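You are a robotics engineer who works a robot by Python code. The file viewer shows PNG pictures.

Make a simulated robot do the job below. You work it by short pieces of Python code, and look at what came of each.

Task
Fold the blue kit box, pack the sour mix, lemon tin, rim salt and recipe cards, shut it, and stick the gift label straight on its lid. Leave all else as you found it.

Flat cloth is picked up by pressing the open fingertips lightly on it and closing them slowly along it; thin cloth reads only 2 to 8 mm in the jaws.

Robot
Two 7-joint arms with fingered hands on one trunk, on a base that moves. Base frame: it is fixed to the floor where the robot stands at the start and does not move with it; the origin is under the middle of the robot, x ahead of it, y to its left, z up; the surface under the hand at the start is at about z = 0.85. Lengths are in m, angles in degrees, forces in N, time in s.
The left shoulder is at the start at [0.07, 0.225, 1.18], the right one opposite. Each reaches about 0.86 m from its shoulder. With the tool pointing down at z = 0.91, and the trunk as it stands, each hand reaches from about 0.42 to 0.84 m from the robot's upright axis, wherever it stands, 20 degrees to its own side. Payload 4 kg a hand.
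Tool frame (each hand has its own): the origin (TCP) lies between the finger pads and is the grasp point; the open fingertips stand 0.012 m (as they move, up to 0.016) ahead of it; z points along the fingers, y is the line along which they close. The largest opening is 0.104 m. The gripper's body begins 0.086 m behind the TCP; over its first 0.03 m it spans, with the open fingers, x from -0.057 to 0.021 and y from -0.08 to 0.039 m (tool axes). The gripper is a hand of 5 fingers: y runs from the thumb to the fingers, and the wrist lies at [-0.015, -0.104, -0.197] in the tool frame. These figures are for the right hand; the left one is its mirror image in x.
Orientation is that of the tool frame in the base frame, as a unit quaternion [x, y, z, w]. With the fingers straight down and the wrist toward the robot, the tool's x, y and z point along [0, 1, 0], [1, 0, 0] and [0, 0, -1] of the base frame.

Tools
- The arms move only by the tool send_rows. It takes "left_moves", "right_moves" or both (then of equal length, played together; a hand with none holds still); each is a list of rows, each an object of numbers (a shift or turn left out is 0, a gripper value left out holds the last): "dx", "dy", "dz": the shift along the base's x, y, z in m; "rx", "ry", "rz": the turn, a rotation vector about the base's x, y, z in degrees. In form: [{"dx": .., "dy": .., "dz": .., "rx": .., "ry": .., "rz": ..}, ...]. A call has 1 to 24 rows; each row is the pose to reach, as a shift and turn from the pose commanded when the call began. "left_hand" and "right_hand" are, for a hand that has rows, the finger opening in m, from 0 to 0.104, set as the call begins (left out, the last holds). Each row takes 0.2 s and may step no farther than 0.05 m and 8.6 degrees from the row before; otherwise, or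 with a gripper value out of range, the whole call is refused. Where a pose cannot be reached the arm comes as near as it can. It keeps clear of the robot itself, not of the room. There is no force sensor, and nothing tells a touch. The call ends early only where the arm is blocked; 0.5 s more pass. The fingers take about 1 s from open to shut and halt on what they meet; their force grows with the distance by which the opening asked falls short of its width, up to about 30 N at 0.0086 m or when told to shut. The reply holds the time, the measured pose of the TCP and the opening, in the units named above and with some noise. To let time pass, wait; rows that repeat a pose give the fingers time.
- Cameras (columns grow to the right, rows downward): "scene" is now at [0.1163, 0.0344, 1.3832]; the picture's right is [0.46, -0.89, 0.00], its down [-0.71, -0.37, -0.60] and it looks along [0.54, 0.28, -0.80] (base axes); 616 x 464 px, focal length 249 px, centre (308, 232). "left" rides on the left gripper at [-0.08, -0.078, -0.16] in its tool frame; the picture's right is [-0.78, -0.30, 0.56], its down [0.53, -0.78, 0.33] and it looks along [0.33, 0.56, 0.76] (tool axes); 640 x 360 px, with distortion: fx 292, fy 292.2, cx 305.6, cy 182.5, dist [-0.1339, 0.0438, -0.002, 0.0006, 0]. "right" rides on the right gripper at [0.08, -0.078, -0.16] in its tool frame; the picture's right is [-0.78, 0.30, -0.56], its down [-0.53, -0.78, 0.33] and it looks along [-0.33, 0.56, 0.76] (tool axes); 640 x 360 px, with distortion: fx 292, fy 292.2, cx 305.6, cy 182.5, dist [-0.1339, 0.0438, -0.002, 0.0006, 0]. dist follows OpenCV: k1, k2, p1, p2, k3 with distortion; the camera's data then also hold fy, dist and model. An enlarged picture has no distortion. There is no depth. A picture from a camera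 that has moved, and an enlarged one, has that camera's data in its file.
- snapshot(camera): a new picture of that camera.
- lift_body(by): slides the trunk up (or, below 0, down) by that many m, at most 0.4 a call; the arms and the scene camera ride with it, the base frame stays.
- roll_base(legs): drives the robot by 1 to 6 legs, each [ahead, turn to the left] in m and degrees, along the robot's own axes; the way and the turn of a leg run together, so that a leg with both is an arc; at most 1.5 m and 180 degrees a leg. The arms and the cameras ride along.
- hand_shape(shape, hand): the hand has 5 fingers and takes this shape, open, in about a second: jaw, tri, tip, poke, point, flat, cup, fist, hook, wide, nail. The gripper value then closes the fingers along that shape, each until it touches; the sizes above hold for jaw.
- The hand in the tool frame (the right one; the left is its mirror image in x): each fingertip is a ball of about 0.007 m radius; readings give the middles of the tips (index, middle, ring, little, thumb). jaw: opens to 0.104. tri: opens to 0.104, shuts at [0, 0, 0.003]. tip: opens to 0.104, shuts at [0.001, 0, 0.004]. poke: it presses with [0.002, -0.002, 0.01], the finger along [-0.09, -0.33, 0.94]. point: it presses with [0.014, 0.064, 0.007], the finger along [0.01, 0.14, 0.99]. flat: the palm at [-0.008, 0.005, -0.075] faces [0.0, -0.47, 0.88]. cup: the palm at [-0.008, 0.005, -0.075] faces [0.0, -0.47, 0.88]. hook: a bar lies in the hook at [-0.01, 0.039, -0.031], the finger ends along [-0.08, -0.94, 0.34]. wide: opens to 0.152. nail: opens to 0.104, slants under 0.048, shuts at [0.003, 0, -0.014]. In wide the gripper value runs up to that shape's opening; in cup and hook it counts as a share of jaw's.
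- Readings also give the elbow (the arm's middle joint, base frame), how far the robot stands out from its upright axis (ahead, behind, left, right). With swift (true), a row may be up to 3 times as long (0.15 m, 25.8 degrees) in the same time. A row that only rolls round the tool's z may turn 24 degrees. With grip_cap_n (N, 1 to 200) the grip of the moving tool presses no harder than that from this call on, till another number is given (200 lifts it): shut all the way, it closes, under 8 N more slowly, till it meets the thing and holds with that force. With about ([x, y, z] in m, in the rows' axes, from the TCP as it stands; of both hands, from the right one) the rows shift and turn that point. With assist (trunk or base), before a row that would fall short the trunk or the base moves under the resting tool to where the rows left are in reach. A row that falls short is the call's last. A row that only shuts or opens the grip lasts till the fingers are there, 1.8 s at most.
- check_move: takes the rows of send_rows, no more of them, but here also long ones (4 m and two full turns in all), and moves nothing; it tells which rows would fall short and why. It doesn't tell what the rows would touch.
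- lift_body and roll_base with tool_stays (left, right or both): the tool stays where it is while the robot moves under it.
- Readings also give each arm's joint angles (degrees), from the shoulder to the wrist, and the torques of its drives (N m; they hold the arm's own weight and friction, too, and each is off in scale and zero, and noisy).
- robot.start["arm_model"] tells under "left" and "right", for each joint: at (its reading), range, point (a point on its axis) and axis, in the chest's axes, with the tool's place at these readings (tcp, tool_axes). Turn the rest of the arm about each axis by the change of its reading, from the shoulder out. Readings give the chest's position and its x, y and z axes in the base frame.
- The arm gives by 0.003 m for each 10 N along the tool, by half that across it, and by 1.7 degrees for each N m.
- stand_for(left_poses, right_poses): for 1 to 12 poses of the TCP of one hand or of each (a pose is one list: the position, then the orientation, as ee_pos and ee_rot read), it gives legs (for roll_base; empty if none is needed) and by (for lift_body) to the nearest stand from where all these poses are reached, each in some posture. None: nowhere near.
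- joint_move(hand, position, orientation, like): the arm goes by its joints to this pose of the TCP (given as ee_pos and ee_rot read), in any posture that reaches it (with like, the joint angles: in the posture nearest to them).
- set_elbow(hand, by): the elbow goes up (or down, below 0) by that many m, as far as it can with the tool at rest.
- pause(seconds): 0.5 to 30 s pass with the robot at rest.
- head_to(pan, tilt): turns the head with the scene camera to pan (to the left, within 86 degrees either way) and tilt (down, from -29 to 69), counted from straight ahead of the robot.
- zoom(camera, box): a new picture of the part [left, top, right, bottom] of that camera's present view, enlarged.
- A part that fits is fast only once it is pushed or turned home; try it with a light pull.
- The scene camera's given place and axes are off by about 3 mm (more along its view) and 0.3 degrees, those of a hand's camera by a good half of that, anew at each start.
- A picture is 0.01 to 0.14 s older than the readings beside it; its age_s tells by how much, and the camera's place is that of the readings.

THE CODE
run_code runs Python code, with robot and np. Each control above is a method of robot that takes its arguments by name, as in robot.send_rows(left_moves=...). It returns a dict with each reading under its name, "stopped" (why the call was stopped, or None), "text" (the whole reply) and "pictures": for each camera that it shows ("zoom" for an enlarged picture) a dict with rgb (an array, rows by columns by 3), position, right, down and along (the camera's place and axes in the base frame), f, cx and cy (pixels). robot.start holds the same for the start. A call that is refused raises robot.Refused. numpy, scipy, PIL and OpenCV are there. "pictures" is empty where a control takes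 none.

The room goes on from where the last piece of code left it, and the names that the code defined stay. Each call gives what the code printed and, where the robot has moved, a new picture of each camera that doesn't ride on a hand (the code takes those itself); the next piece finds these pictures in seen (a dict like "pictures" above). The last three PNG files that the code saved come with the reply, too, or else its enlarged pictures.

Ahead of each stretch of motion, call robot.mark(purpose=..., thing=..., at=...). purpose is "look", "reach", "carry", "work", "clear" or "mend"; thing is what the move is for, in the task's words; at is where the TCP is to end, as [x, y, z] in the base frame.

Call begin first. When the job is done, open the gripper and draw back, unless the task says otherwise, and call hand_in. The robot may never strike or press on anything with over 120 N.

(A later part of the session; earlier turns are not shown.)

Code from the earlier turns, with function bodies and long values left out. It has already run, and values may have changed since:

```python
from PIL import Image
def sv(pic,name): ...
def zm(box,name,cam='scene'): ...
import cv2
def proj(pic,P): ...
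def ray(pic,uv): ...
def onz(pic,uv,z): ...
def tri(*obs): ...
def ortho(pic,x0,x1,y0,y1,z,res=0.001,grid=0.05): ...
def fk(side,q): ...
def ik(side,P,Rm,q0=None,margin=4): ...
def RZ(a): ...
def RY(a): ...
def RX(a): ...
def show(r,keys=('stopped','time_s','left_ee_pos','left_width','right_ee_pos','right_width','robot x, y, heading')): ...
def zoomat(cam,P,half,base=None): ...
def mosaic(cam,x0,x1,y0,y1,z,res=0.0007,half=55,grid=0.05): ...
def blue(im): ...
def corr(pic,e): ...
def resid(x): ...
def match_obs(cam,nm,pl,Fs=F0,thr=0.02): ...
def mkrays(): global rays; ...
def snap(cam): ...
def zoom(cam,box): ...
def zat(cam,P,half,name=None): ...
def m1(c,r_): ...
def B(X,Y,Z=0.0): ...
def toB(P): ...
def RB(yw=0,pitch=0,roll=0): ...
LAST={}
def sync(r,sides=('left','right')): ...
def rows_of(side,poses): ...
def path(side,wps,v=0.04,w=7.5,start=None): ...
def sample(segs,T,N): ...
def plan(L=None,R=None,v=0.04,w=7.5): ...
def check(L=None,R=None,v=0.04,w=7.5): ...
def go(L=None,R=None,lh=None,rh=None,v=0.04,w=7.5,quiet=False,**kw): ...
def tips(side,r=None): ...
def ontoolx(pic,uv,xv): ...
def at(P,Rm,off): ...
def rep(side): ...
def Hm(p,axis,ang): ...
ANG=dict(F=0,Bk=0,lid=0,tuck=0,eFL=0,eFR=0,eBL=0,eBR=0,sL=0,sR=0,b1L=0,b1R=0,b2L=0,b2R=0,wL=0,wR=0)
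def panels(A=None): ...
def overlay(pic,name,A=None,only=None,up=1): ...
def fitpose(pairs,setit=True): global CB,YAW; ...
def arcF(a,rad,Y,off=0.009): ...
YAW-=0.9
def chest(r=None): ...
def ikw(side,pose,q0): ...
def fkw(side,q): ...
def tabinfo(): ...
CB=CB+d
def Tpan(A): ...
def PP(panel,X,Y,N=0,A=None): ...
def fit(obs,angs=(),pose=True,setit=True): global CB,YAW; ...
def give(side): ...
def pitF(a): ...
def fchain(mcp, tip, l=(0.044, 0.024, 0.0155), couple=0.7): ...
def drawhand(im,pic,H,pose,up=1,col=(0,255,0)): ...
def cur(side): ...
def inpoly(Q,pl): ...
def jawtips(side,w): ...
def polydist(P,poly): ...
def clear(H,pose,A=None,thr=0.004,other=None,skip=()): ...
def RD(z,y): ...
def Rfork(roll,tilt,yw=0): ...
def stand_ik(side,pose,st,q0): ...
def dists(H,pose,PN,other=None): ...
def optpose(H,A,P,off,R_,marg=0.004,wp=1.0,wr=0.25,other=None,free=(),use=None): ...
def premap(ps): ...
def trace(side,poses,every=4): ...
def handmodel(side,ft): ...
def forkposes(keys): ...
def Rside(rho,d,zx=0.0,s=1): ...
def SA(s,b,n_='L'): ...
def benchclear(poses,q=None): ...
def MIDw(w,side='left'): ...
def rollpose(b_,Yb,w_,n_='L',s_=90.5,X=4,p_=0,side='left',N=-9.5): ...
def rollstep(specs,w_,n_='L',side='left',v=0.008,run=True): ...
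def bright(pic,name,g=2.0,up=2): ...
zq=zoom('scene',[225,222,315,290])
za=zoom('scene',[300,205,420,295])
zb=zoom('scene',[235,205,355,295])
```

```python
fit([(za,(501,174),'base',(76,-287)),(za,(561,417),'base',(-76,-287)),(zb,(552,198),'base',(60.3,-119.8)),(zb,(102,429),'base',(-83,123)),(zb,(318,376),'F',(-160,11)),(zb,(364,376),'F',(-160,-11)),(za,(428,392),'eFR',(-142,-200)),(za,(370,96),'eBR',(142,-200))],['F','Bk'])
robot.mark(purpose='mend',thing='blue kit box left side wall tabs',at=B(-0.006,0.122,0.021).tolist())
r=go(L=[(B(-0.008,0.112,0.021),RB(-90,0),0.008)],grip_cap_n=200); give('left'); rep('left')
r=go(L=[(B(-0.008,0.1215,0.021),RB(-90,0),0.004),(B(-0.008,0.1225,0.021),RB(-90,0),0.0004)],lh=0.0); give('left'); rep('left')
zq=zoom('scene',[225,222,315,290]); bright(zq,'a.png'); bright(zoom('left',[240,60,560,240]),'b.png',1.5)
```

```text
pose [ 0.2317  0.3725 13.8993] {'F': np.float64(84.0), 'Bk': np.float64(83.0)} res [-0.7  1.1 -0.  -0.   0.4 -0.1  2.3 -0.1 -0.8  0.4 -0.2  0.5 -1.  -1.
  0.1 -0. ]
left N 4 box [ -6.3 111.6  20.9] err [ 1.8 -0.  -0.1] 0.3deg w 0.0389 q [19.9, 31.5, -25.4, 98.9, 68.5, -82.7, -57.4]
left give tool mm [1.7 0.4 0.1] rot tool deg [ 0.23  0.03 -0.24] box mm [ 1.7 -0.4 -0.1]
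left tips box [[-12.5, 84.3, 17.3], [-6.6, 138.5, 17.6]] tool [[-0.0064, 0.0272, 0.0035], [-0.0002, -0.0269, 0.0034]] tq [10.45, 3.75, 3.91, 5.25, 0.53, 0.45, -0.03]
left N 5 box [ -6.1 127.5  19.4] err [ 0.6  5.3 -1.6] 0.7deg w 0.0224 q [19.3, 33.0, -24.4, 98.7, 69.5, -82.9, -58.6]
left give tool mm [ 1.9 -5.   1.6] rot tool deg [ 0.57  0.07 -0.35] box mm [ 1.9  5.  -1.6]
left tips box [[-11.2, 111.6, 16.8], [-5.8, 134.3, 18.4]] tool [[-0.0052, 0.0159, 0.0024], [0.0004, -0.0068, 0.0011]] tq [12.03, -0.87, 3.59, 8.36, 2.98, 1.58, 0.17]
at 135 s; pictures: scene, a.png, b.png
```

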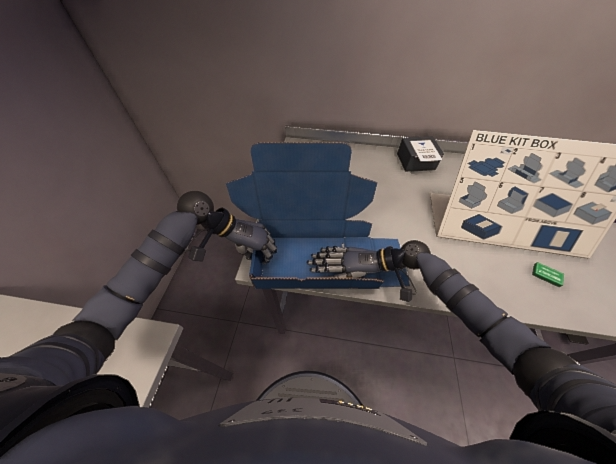

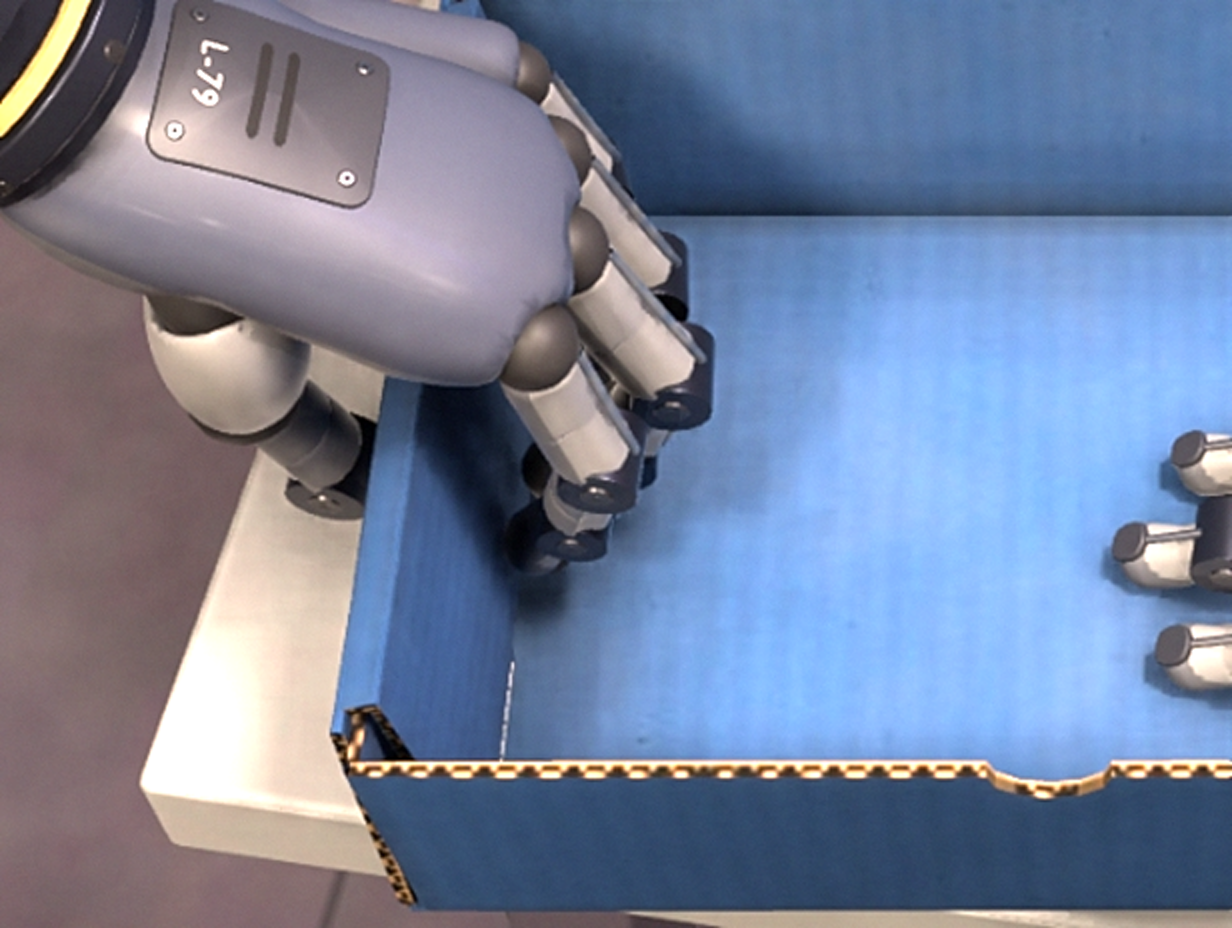

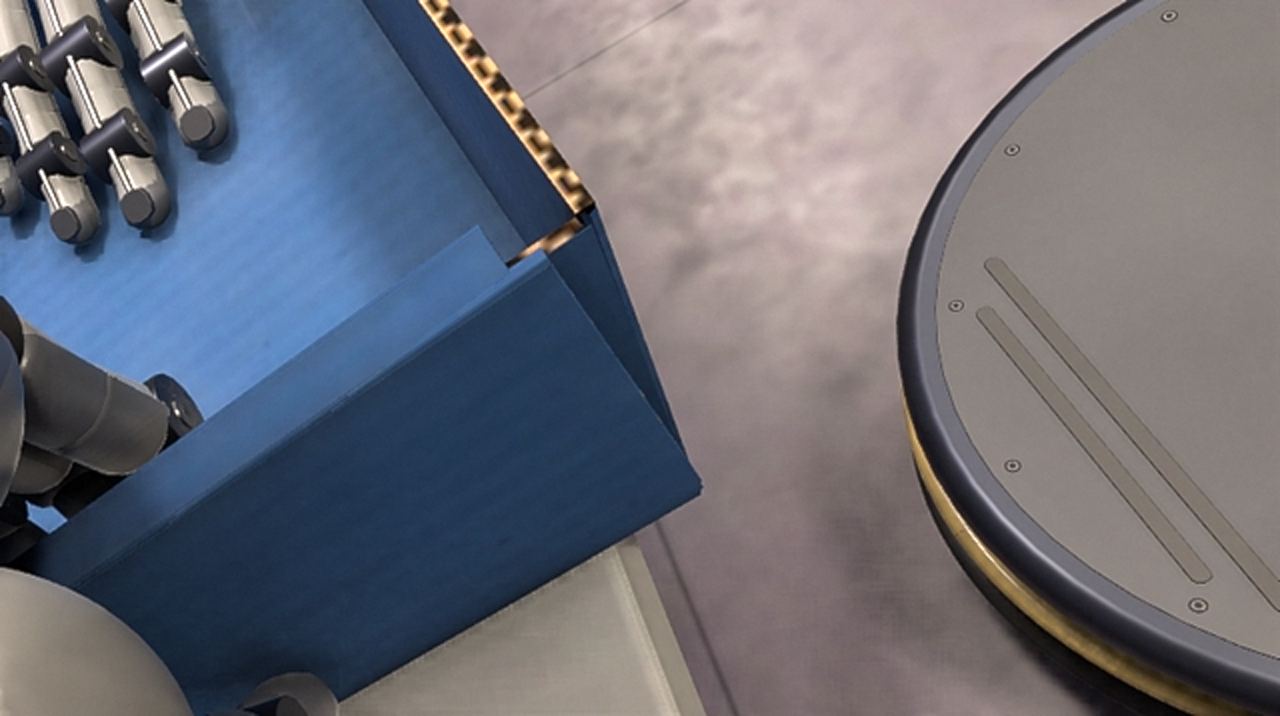

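```python
print(LAST['r']['left_fingertips']); print(np.round([toB(p)*1000 for p in tips('left')],1))
zz=zoom('scene',[243,240,288,274]); im=np.clip(np.asarray(zz['rgb']).astype(float)*2.2,0,255).astype(np.uint8); im=cv2.resize(im,None,fx=2,fy=2,interpolation=cv2.INTER_CUBIC)
drawhand(im,zz,(np.array(LAST['r']['left_fingertips']),np.full(5,0.007)),cur('left'),2)
for nm in ('slotL-1','slotL1','base'):
    uv,_=proj(zz,[B(*p)+[0,0,-0.001] for p in panels()[nm]]); cv2.polylines(im,[np.round(uv*2).astype(np.int32)],True,(255,255,0),1)
Image.fromarray(im).save('a.png'); bright(zoom('scene',[235,205,285,243]),'b.png',2.2); bright(snap('left'),'c.png',1.4)
```

```text
[[-0.0052, 0.0159, 0.0024], [0.0116, 0.0194, 0.0023], [0.0279, 0.0192, 0.0001], [0.0422, 0.0221, -0.0121], [0.0004, -0.0068, 0.0011]]
[[-11.2 111.6  16.8]
 [  5.6 108.2  16.9]
 [ 21.9 108.5  19.1]
 [ 36.2 105.5  31.3]
 [ -5.8 134.3  18.4]]
at 135 s; pictures: a.png, b.png, c.png
```

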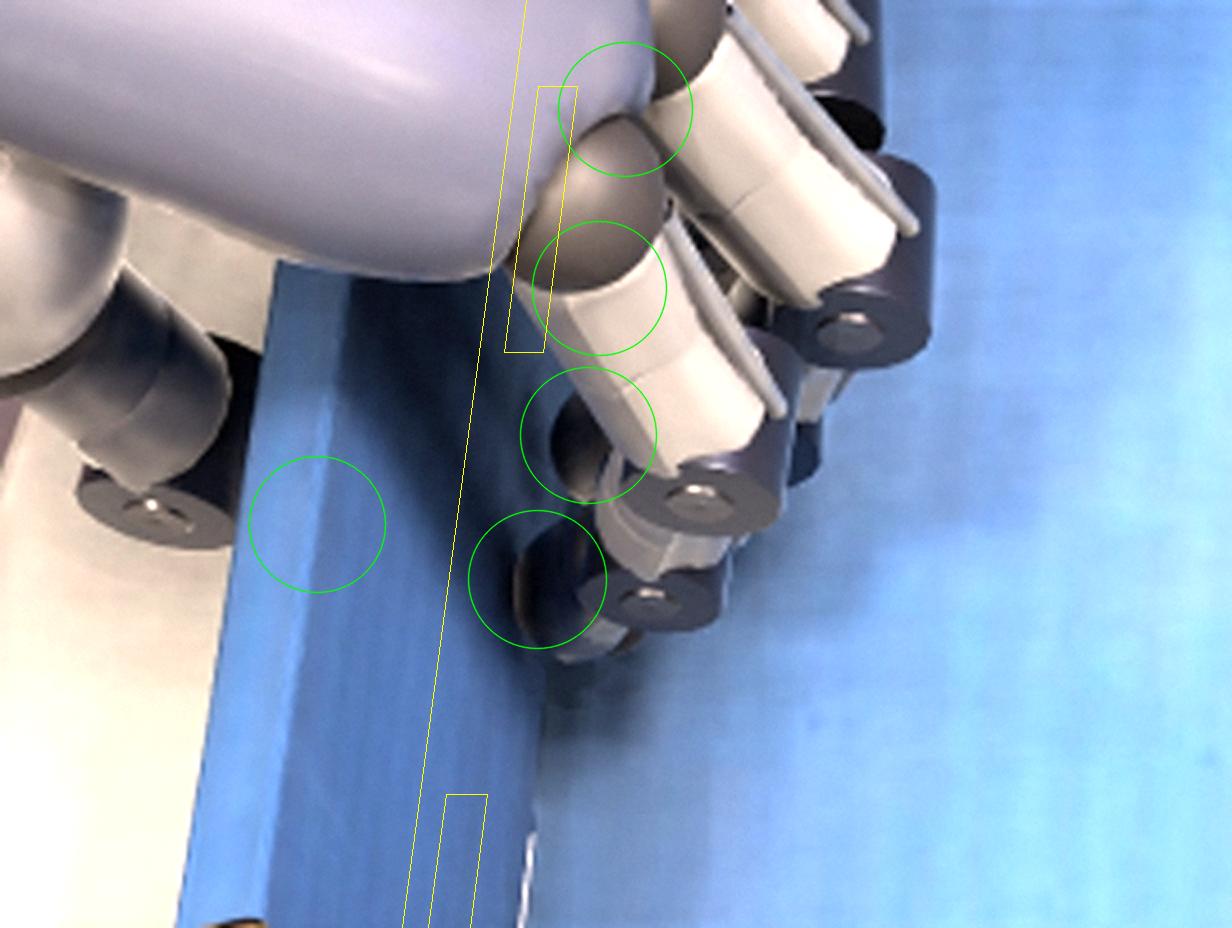

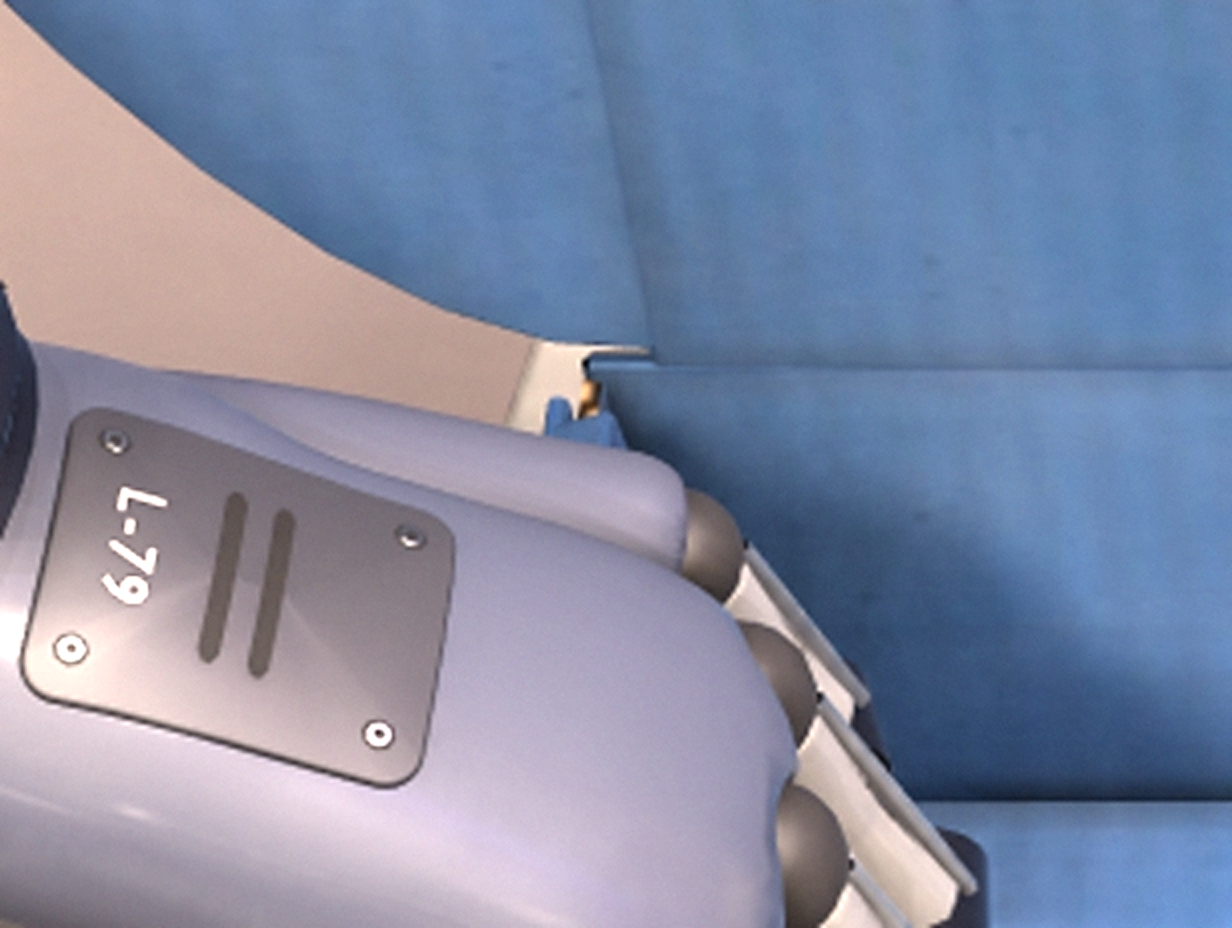

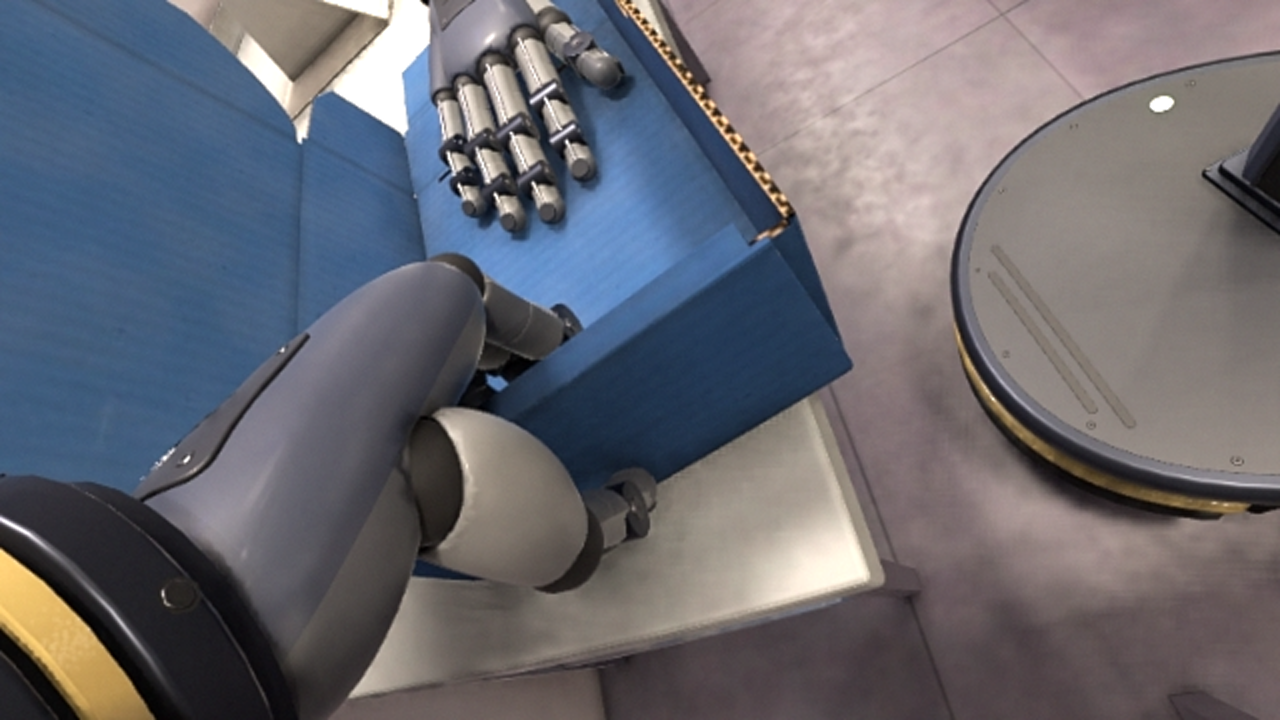

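```python
zs1=zoom('scene',[245,268,275,291]); bright(zs1,'a.png',2.0,1); zl1=zoom('left',[335,85,445,147]); bright(zl1,'b.png',1.5,1)
```

```text
at 135 s; pictures: a.png, b.png
```

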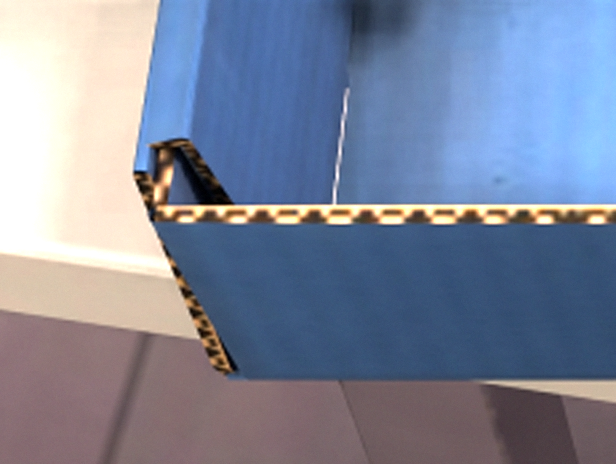

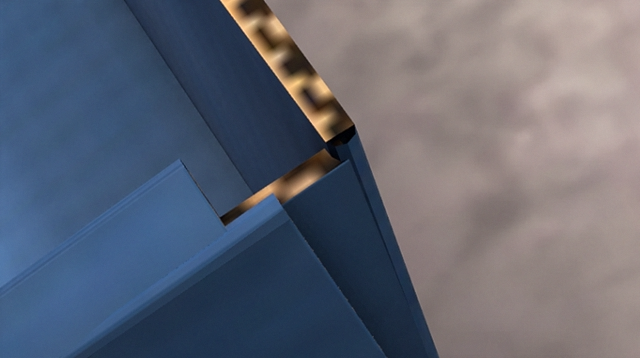

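```python
for nm,a,b in (('outer top',(145,171),(274,195)),('notch',(150,143),(222,221)),('b2',(187,138),(180,159)),('front top inner',(156,205),(326,142)),('front top outer',(158,222),(353,124))):
    X_,e=tri((zs1,a),(zl1,b)); print(nm,np.round(toB(X_)*1000,1),e)
for z_ in (0.850,0.852): print(np.round(toB(onz(zs1,(346,90),z_))*1000,1),np.round(toB(onz(zs1,(230,378),z_))*1000,1))
```

```text
outer top [-85.2 125.9  76.8] [0.0009, 0.0009]
notch [-81.1 125.7  77.5] [0.001, 0.001]
b2 [-81.  119.7  79.2] [0.001, 0.001]
front top inner [-90.3 123.8  75.8] [0.001, 0.001]
front top outer [-92.7 123.3  75.1] [0.0009, 0.0009]
[-30.5 112.9  -2. ] [-83.6 126.4  -2. ]
[-31.5 112.5   0. ] [-84.5 125.9   0. ]
at 135 s; pictures: none, as the robot has not moved
```

```python
def tabY():
    z_=zoom('scene',[245,262,275,285]); im=np.asarray(z_['rgb']).astype(float); m=(im.min(-1)>95)&(im[...,2]-im[...,0]<45); m[:,:250]=False; m[280:]=False
    v,u=np.nonzero(m); return (np.round(toB(onz(z_,(u.mean(),v.mean()),0.851))*1000,1) if len(u) else None),len(u),z_
print(tabY()[:2])
r=go(L=[(B(-0.008,0.131,0.022),RB(-90,0),0.003)]); give('left'); rep('left'); t=tabY(); print(t[:2]); bright(t[2],'a.png',2,1)
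```

```text
(array([-40.2, 112.5,  -1. ]), 104)
left N 3 box [ -7.4 130.3  20.5] err [ 0.8 -0.6 -1.5] 0.2deg w 0.0116 q [19.0, 33.7, -23.8, 98.6, 70.6, -82.9, -59.5]
left give tool mm [0.6 0.7 1.5] rot tool deg [ 0.11  0.01 -0.11] box mm [ 0.6 -0.7 -1.5]
left tips box [[-13.2, 114.9, 17.4], [-7.5, 133.9, 19.6]] tool [[-0.0058, 0.0154, 0.0031], [-0.0001, -0.0036, 0.0009]] tq [13.27, 4.28, 5.83, 6.84, 1.31, 0.56, 0.1]
(array([-42.5, 118.5,  -1. ]), 30)
at 136 s; pictures: scene, a.png
```

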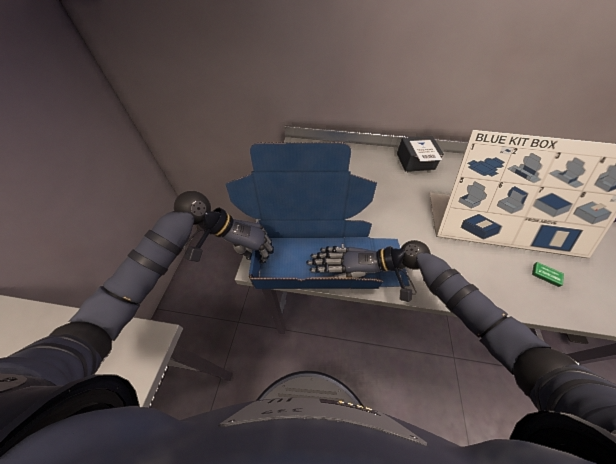

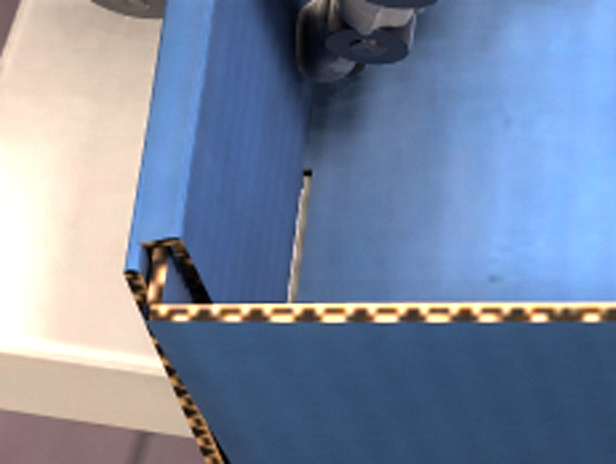

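```python
r=go(L=[(B(-0.008,0.129,0.018),RB(-90,0),0.002)],quiet=True); give('left')
robot.mark(purpose='clear',thing='blue kit box left side wall',at=B(-0.008,0.124,0.03).tolist())
r=go(L=[(B(-0.008,0.127,0.021),RB(-90,0),0.002),(B(-0.008,0.124,0.032),RB(-90,0),0.005)],lh=0.036); rep('left')
bright(zoom('scene',[225,212,315,290]),'a.png'); bright(zoom('left',[240,60,560,240]),'b.png',1.5)
```

```text
left give tool mm [ 0.6 -1.  -2. ] rot tool deg [-0.01  0.11  0.12] box mm [0.6 1.  2. ]
left N 5 box [ -6.9 122.8  31.9] err [ 1.4 -0.9 -0.1] 0.1deg w 0.038 q [20.0, 33.3, -24.2, 100.0, 70.3, -83.7, -57.3]
left tips box [[-13.3, 97.1, 27.1], [-7.1, 149.0, 29.3]] tool [[-0.0064, 0.0257, 0.0047], [-0.0002, -0.0262, 0.0027]] tq [10.35, 4.52, 4.38, 4.85, 0.56, 0.34, -0.03]
at 138 s; pictures: scene, a.png, b.png
```

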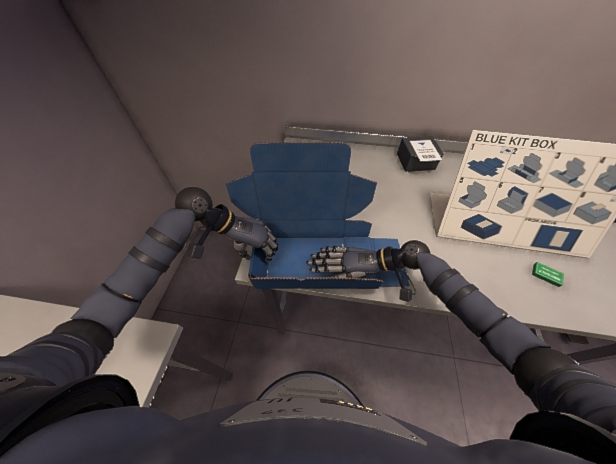

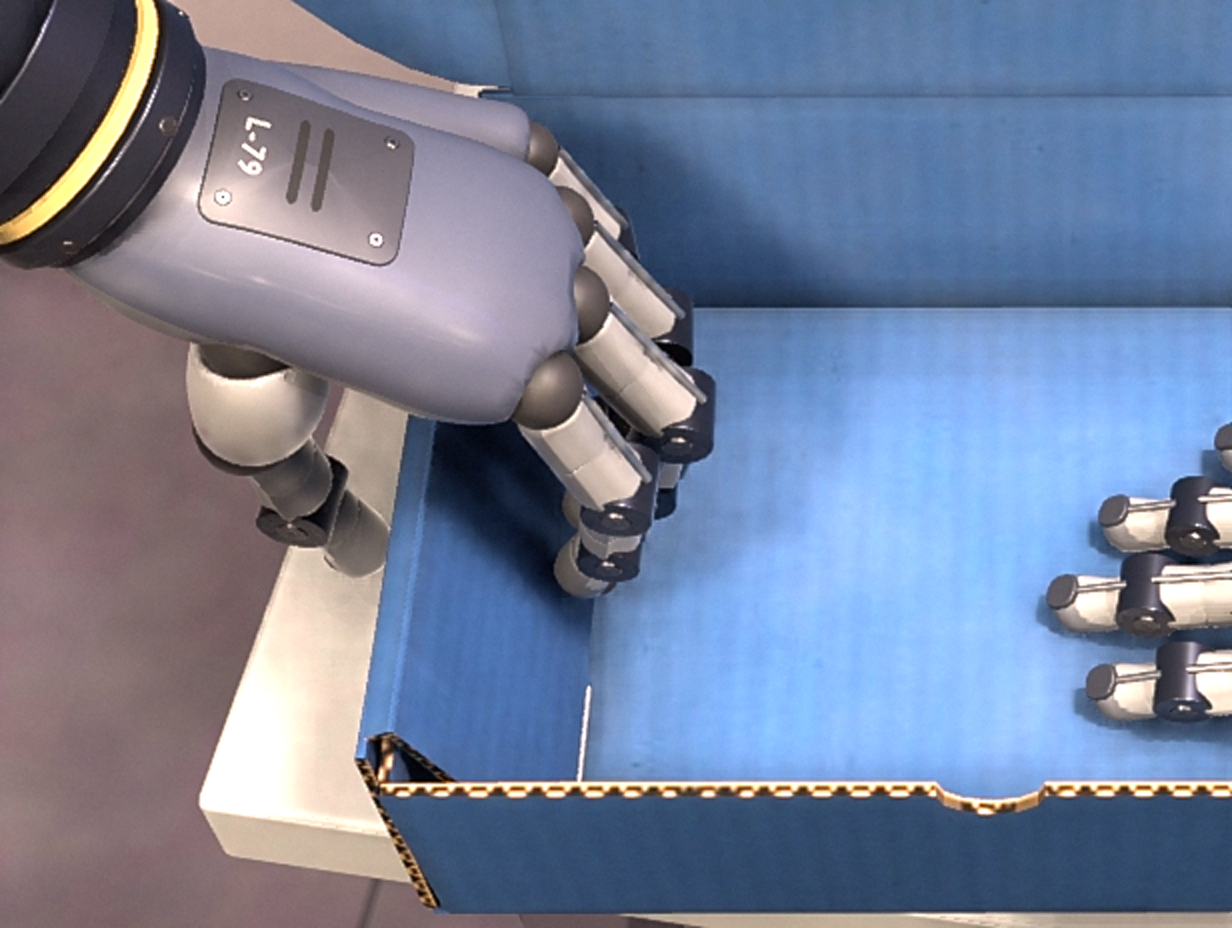

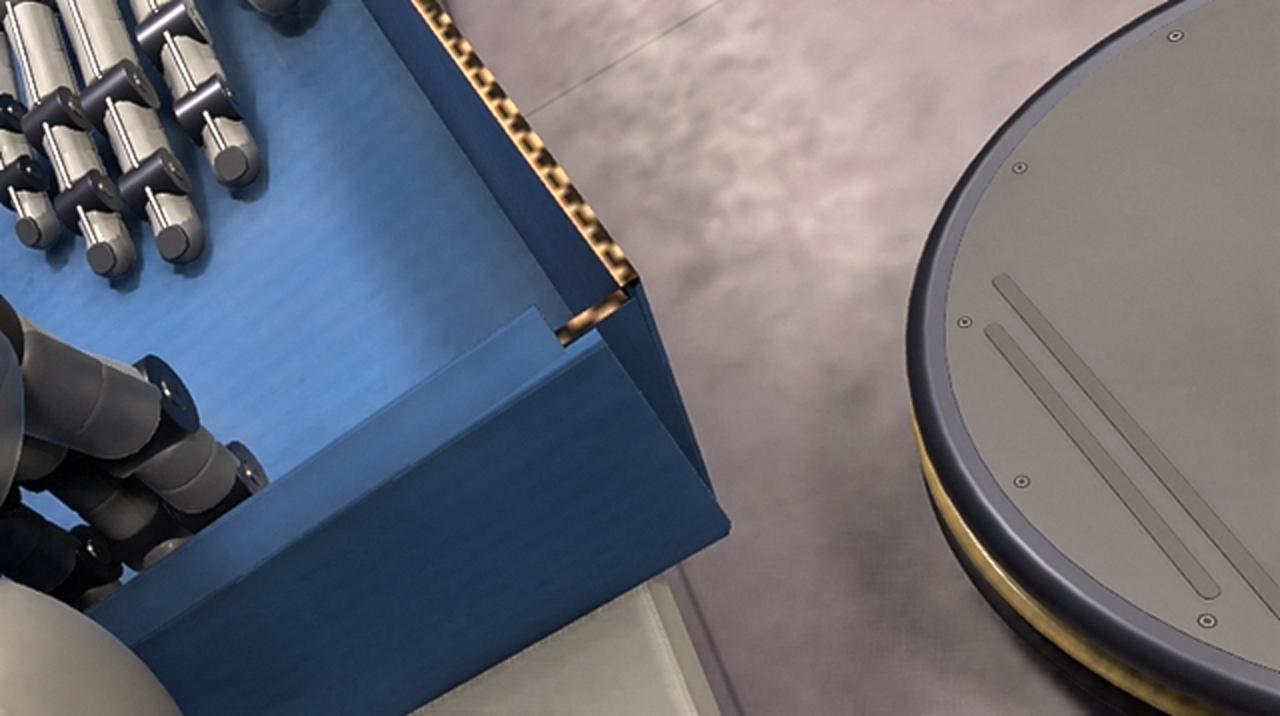

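```python
ANG.update(sL=90,b1L=80,b2L=100,eFL=90,eBL=90)
FLAT=np.array([[0.0121,0.0969,-0.0248],[-0.0109,0.106,-0.0203],[-0.0337,0.0964,-0.0238],[-0.0544,0.0752,-0.0362],[0.0398,0.0573,-0.0476]]); HFL=handmodel('right',FLAT)
HP=handmodel('left',jawtips('left',0.012)); Lp=(B(0.018,0.131,0.021),RB(-90,0))
print('left',clear(HP,Lp,thr=0.008))
for yw,p_,ro,X in ((67,-15,0,-0.04),(65,-15,-8,-0.04),(62,-20,-10,-0.04),(62,-20,10,-0.04)):
    ps=at(B(X,0.118,0.086),RB(yw,p_,ro),FLAT[1]); print(yw,p_,ro,np.round([toB(ps[0]+ps[1]@t)*1000 for t in FLAT[:3]]).tolist(),clear(HFL,ps,thr=0.012,other=(HP,Lp)))
```

```text
left iL:m3=-8 iL:i3=-8 iL:r3=-7 iL:l3=-7 iL:l1=-5 eBL:m3=-3 eBL:i3=-3 eBL:r3=-2
67 -15 0 [[-64.0, 120.0, 93.0], [-40.0, 118.0, 86.0], [-22.0, 101.0, 92.0]] iL:m3=-4 sL:m3=0 eFL:m3=2 iL:i3=3 sL:i3=5 eFL:i3=8 iL:r3=11
65 -15 -8 [[-65.0, 120.0, 90.0], [-40.0, 118.0, 86.0], [-23.0, 102.0, 95.0]] iL:m3=-4 sL:m3=0 iL:i3=0 eFL:m3=2 sL:i3=2 eFL:i3=5
62 -20 -10 [[-65.0, 122.0, 90.0], [-40.0, 118.0, 86.0], [-24.0, 102.0, 96.0]] iL:m3=-4 sL:m3=0 iL:i3=0 sL:i3=1 eFL:m3=2 eFL:i3=5
62 -20 10 [[-62.0, 123.0, 97.0], [-40.0, 118.0, 86.0], [-24.0, 99.0, 89.0]] iL:m3=-4 sL:m3=0 eFL:m3=2 sL:i3=8 iL:i3=8 iL:r3=12
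at 138 s; pictures: none, as the robot has not moved
```

```python
robot.mark(purpose='mend',thing='blue kit box left side wall tabs',at=B(0.012,0.131,0.022).tolist())
r=go(L=[(B(0.012,0.121,0.021),RB(-90,0),0.008)],quiet=True)
r=go(L=[(B(0.012,0.130,0.022),RB(-90,0),0.003),(B(0.012,0.132,0.022),RB(-90,0),0.0008)],lh=0.0); give('left'); rep('left'); t=tabY(); print(t[:2]); bright(t[2],'a.png',2,1)
def bridge(nameA='b.png',nameB='c.png'):
    a=zoom('scene',[245,268,275,291]); bright(a,nameA,2.0,1); b=zat('left',B(-0.082,0.122,0.077),55); bright(b,nameB,1.5,1); return a,b
zs1,zl1=bridge()
```

```text
left N 6 box [ 12.5 132.9  22.5] err [0.3 1.  0.5] 0.1deg w 0.0204 q [22.4, 32.5, -24.6, 94.3, 70.9, -83.4, -60.9]
left give tool mm [ 0.5 -0.9 -0.5] rot tool deg [0.11 0.01 0.  ] box mm [0.5 0.9 0.5]
left tips box [[6.5, 107.9, 18.1], [12.5, 142.2, 19.0]] tool [[-0.006, 0.025, 0.0043], [0.0, -0.0093, 0.0035]] tq [11.58, 5.39, 4.66, 5.32, 0.47, 0.28, -0.04]
(array([-40.4, 112.7,  -1. ]), 109)
at 141 s; pictures: scene, a.png, b.png, c.png
```

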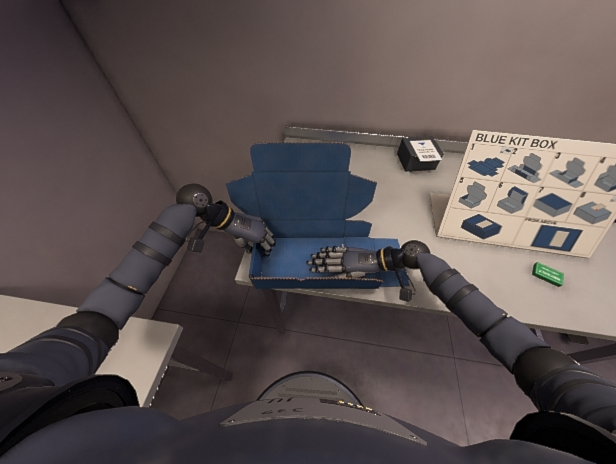

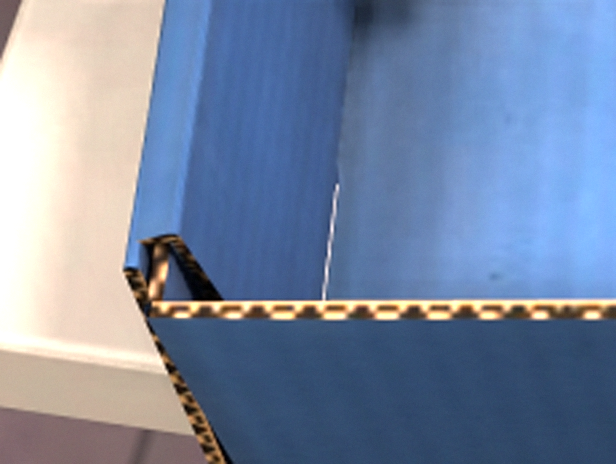

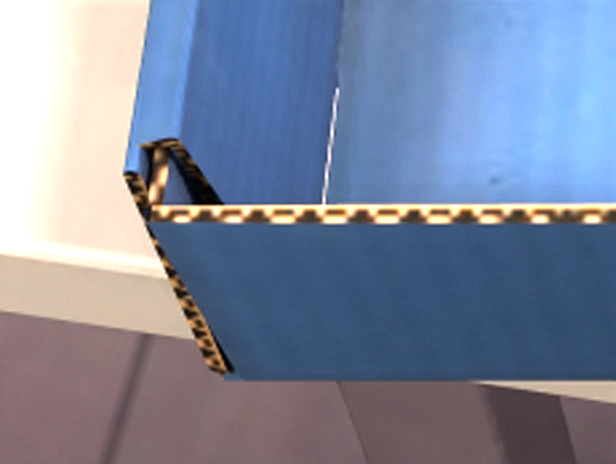

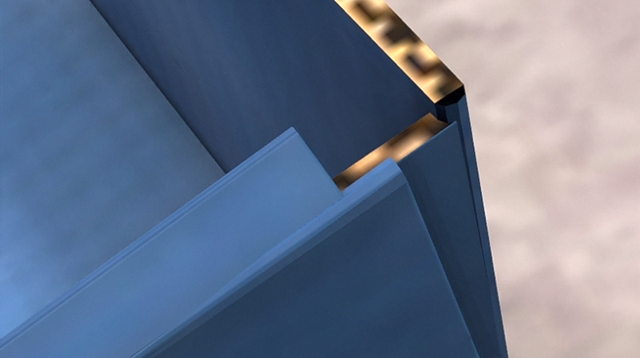

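```python
r=go(L=[(B(0.012,0.141,0.0225),RB(-90,0),0.003)]); give('left'); rep('left'); t=tabY(); print(t[:2]); bright(t[2],'a.png',2,1)
r=go(L=[(B(0.012,0.128,0.022),RB(-90,0),0.003)]); give('left'); rep('left'); t=tabY(); print(t[:2]); bright(t[2],'b.png',2,1)
```

```text
left N 4 box [ 11.9 137.2  21. ] err [ 0.8 -3.7 -1.5] 0.3deg w 0.0126 q [22.1, 33.1, -24.2, 94.0, 71.8, -83.5, -62.0]
left give tool mm [-0.1  3.8  1.5] rot tool deg [-0.11 -0.01  0.23] box mm [-0.1 -3.8 -1.5]
left tips box [[5.1, 117.5, 18.0], [10.9, 136.7, 19.8]] tool [[-0.0068, 0.0198, 0.003], [-0.001, 0.0005, 0.0012]] tq [13.4, 7.76, 7.27, 5.46, 0.03, 0.2, 0.01]
(array([-39.4, 120.2,  -1. ]), 19)
left N 5 box [ 12.2 134.   20.9] err [-1.3  5.9 -1.1] 0.5deg w 0.012 q [22.3, 31.9, -24.1, 94.2, 70.1, -84.1, -60.9]
left give tool mm [ 0.2 -6.   1.1] rot tool deg [ 0.46  0.06 -0.24] box mm [ 0.2  6.  -1.1]
left tips box [[6.3, 116.7, 17.7], [12.2, 135.4, 19.2]] tool [[-0.0059, 0.0173, 0.0031], [0.0, -0.0014, 0.0017]] tq [13.1, -1.04, 3.33, 7.75, 2.57, 1.77, 0.19]
(array([-43. , 119.7,  -1. ]), 9)
at 144 s; pictures: scene, a.png, b.png
```

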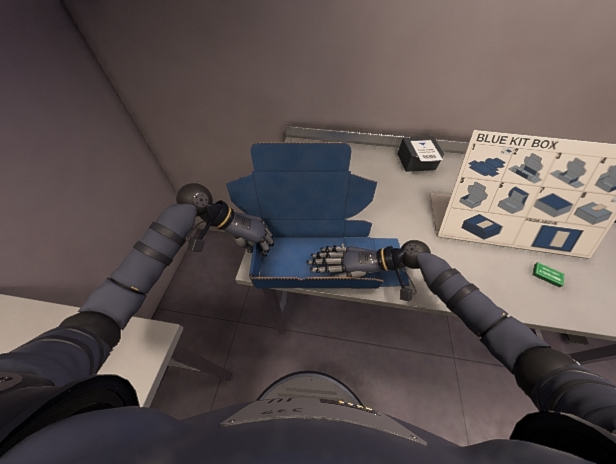

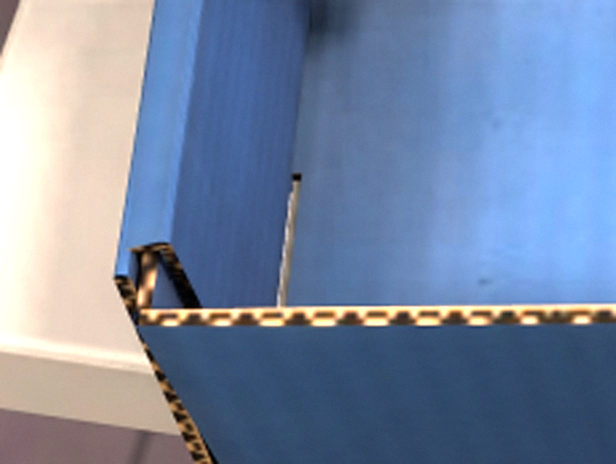

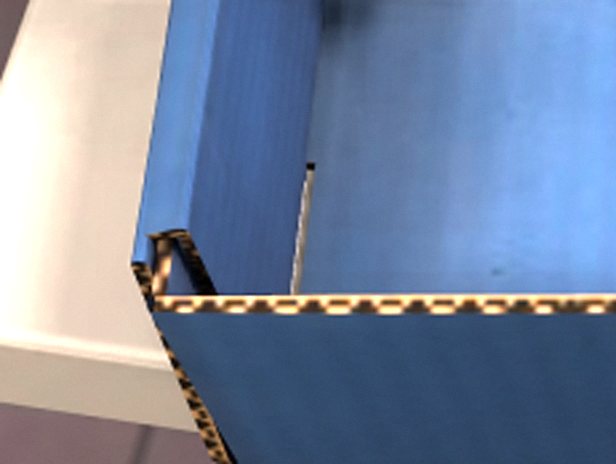

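```python
RP=RB(65,-15,-15); Lp=(B(0.012,0.1345,0.021),RB(-90,0)); HP=handmodel('left',LAST['r']['left_fingertips'])
Rw=[at(B(-0.012,-0.02,0.035),RB(84,12),FLAT[1])+(0.02,),at(B(-0.02,0.0,0.105),RB(78,0,-5),FLAT[1]),at(B(-0.04,0.117,0.108),RP,FLAT[1]),at(B(-0.04,0.118,0.088),RP,FLAT[1])+(0.01,)]
for ps in plan(R=Rw,v=0.03)['right']: print(clear(HFL,ps,thr=0.005,other=(HP,Lp)),end=' / ')
c=check(R=Rw,v=0.03)
if 'every row is in reach' in c['text']:
    robot.mark(purpose='work',thing='blue kit box left side wall, press tabs home',at=Rw[-1][0].tolist())
    r=go(L=[Lp],v=0.004,quiet=True)
    r=go(R=Rw,v=0.03); give('left'); give('right'); print(np.round([toB(p)*1000 for p in tips('right')],1),r['right_joint torques'])
    bright(zoom('scene',[225,222,315,290]),'a.png'); zl1=zat('left',B(-0.07,0.12,0.077),70); bright(zl1,'b.png',1.5,1)
```

```text
base:m3=-7 base:r3=-7 base:i3=-6 table:m3=-4 table:r3=-3 base:m2=-2 base:i2=-2 table:i3=-2 /  /  /  /  /  /  /  /  /  /  /  / iL:m3=-2 iL:i3=-1 sL:i3=1 sL:m3=2 eFL:m3=3 eFL:i3=4 / 13 rows; every row is in reach
right fingertips at the last pose, as now bent (base frame): [[0.142, 0.471, 0.94], [0.166, 0.476, 0.94], [0.185, 0.467, 0.951], [0.2, 0.448, 0.974], [0.102, 0.445, 0.965]]
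right N 13 box [-89.2  22.6  95.2] err [1.2 0.7 1.4] 0.1deg w 0.0 q [46.6, 10.2, -72.9, 114.9, 32.5, -94.2, 10.1]
left give tool mm [ 1.  -1.6  0. ] rot tool deg [-0.11 -0.01 -0.24] box mm [1.  1.6 0. ]
right give tool mm [-1.4  0.5 -1.3] rot tool deg [ 0.08  0.02 -0.03] box mm [1.3 0.4 1.4]
[[ -64.2  119.2   90.3]
 [ -38.2  117.8   88.1]
 [ -23.3  104.3  100.2]
 [ -12.9   80.8  122. ]
 [-108.7  102.9  113. ]] [10.99, -2.35, 5.66, 3.98, -0.29, 0.52, -0.06]
at 149 s; pictures: scene, a.png, b.png
```

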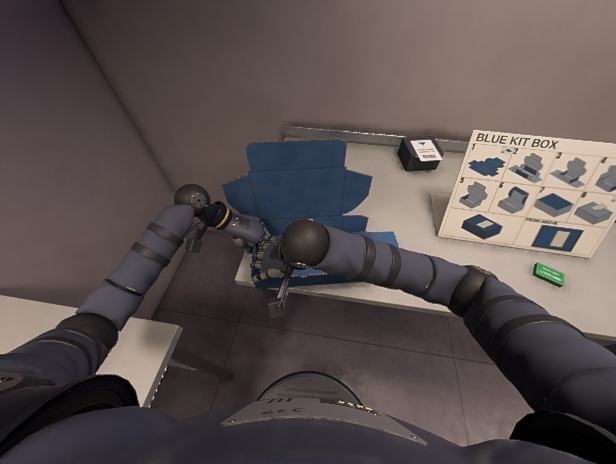

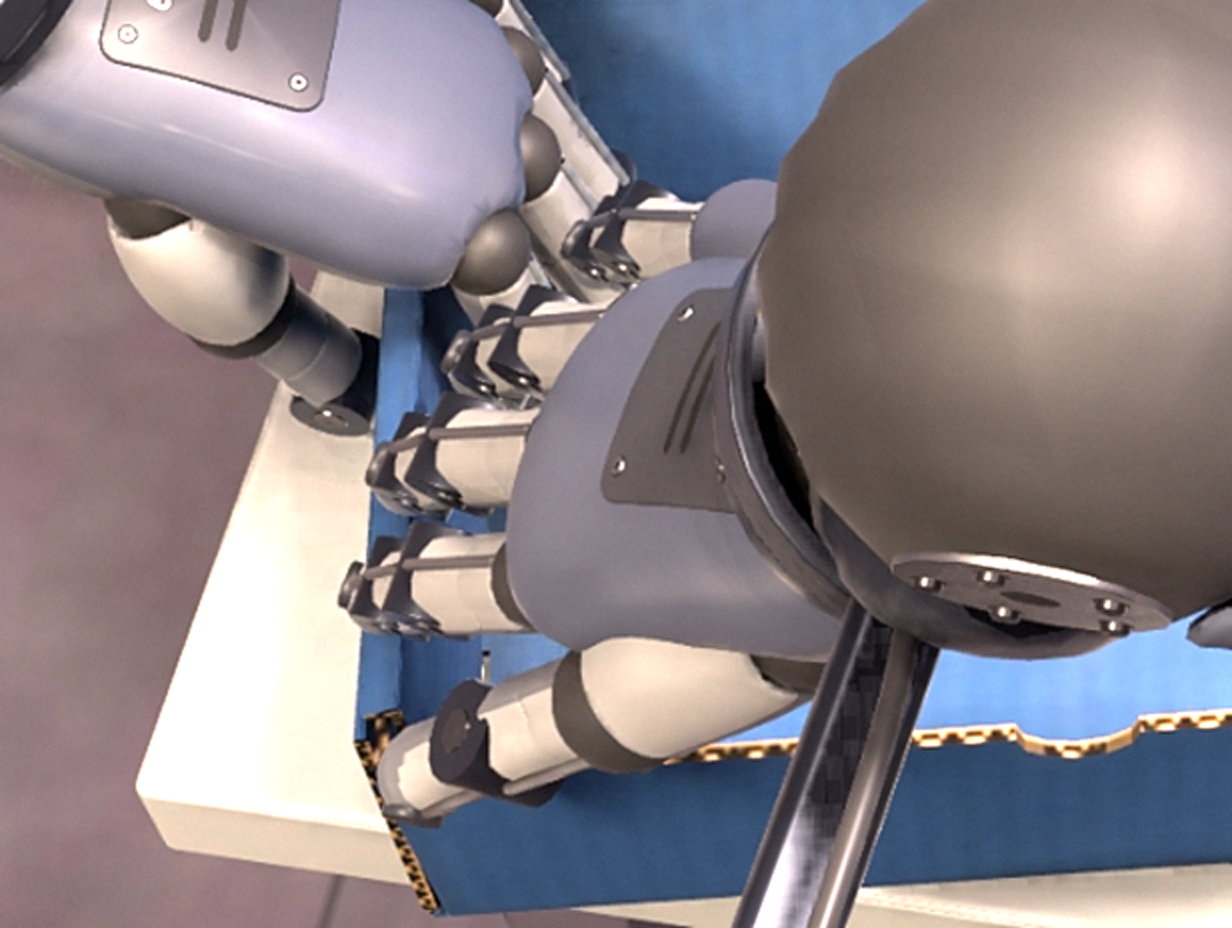

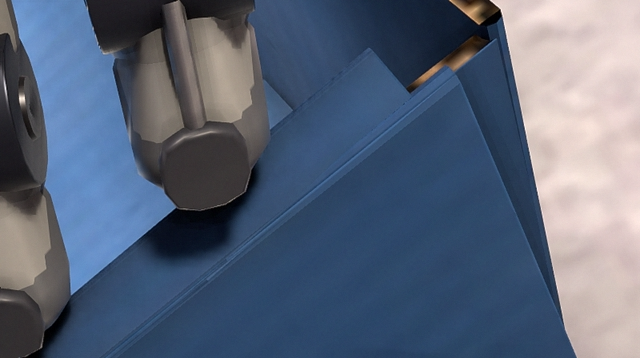

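```python
r=go(R=[at(B(-0.04,0.1175,0.072),RP,FLAT[1])],v=0.005); give('left'); give('right'); print(np.round([toB(p)*1000 for p in tips('right')],1),r['right_joint torques'])
bright(zoom('scene',[245,262,275,291]),'a.png',2,1); zl2=zat('left',B(-0.07,0.12,0.077),70); bright(zl2,'b.png',1.5,1)
```

```text
right N 4 box [-89.5  22.2  85.3] err [0.9 0.8 7.5] 2.6deg w 0.0 q [44.8, 11.9, -73.6, 115.5, 30.2, -90.5, 10.0]
left give tool mm [ 1.  -1.9 -0.1] rot tool deg [ 0.    0.   -0.24] box mm [1.  1.9 0.1]
right give tool mm [-2.6 -1.  -7.1] rot tool deg [-2.55 -0.16  0.55] box mm [1.  0.6 7.5]
[[ -62.5  123.2   87.7]
 [ -37.3  120.8   85.8]
 [ -24.   103.9   95.2]
 [ -14.    79.5  116.2]
 [-109.6  101.7  106. ]] [8.1, 0.02, 1.72, 0.81, 0.18, -0.31, -0.12]
at 150 s; pictures: scene, a.png, b.png
```

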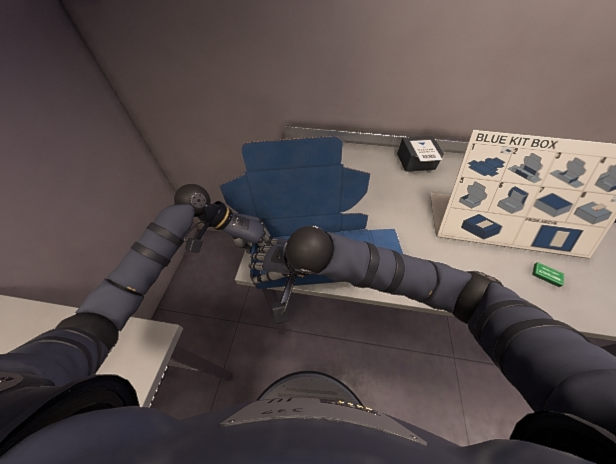

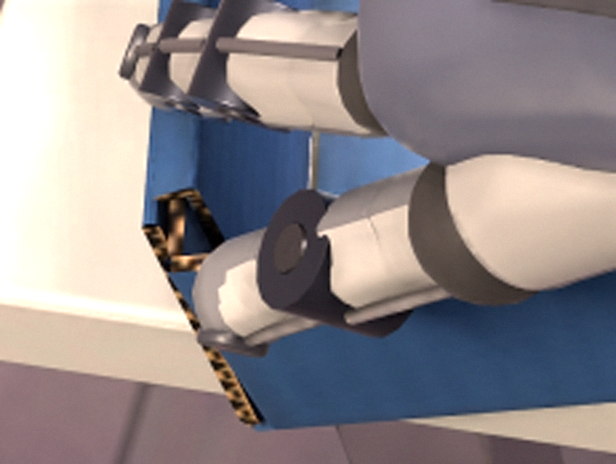

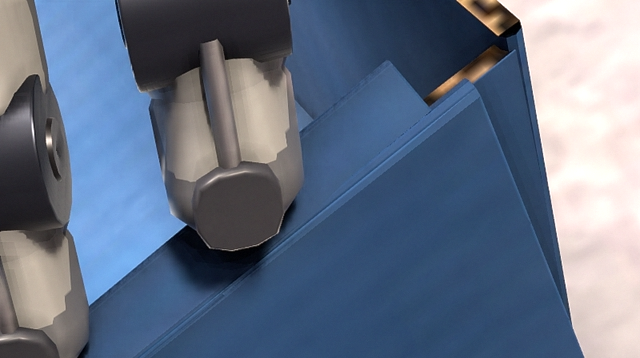

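```python
import inspect
print(CB,YAW,ANG)
ps=snap('scene'); sv(ps,'s.png')
pl=snap('left'); sv(pl,'l.png')
pr=snap('right'); sv(pr,'r.png')
```

```text
[0.23167893 0.37251153 0.852     ] 13.899277881547413 {'F': np.float64(83.96826889446886), 'Bk': np.float64(83.00230564542242), 'lid': 2, 'tuck': 0, 'eFL': 90, 'eFR': 0, 'eBL': 90, 'eBR': 0, 'sL': 90, 'sR': 0, 'b1L': 80, 'b1R': 0, 'b2L': 100, 'b2R': 0, 'wL': 0, 'wR': 0}
at 150 s; pictures: s.png, l.png, r.png
```

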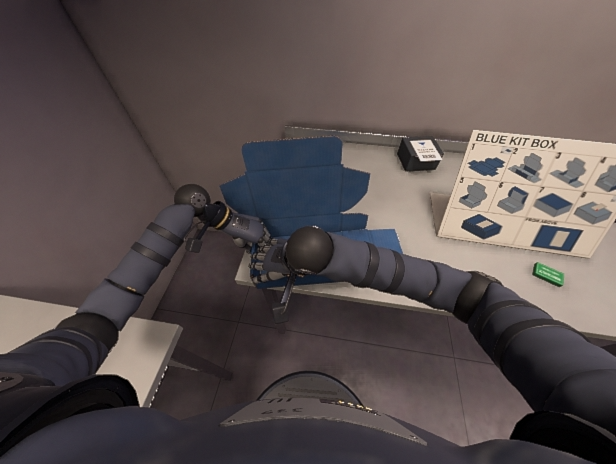

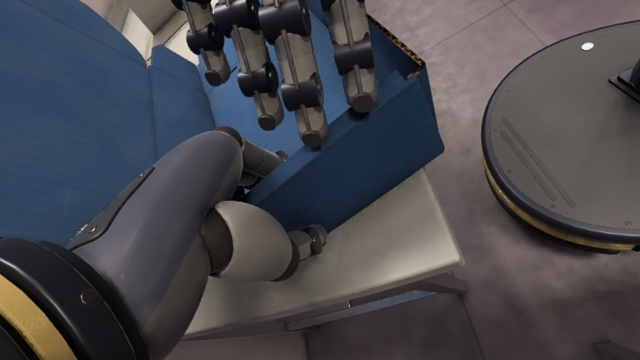

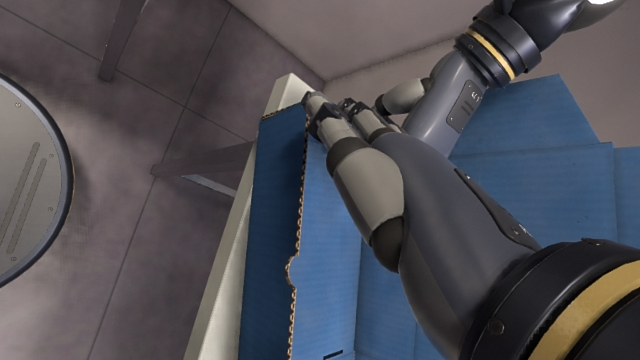

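```python
z1=zoom('left',[200,40,460,260]); bright(z1,'a.png',2.0,1)
z2=zoom('scene',[225,205,345,300]); bright(z2,'b.png',2.0,1)
z3=zoom('scene',[430,120,616,270]); sv(z3,'c.png')
print(z1['rgb'].shape,z2['rgb'].shape)
```

```text
(358, 640, 3) (464, 616, 3)
at 150 s; pictures: a.png, b.png, c.png
```

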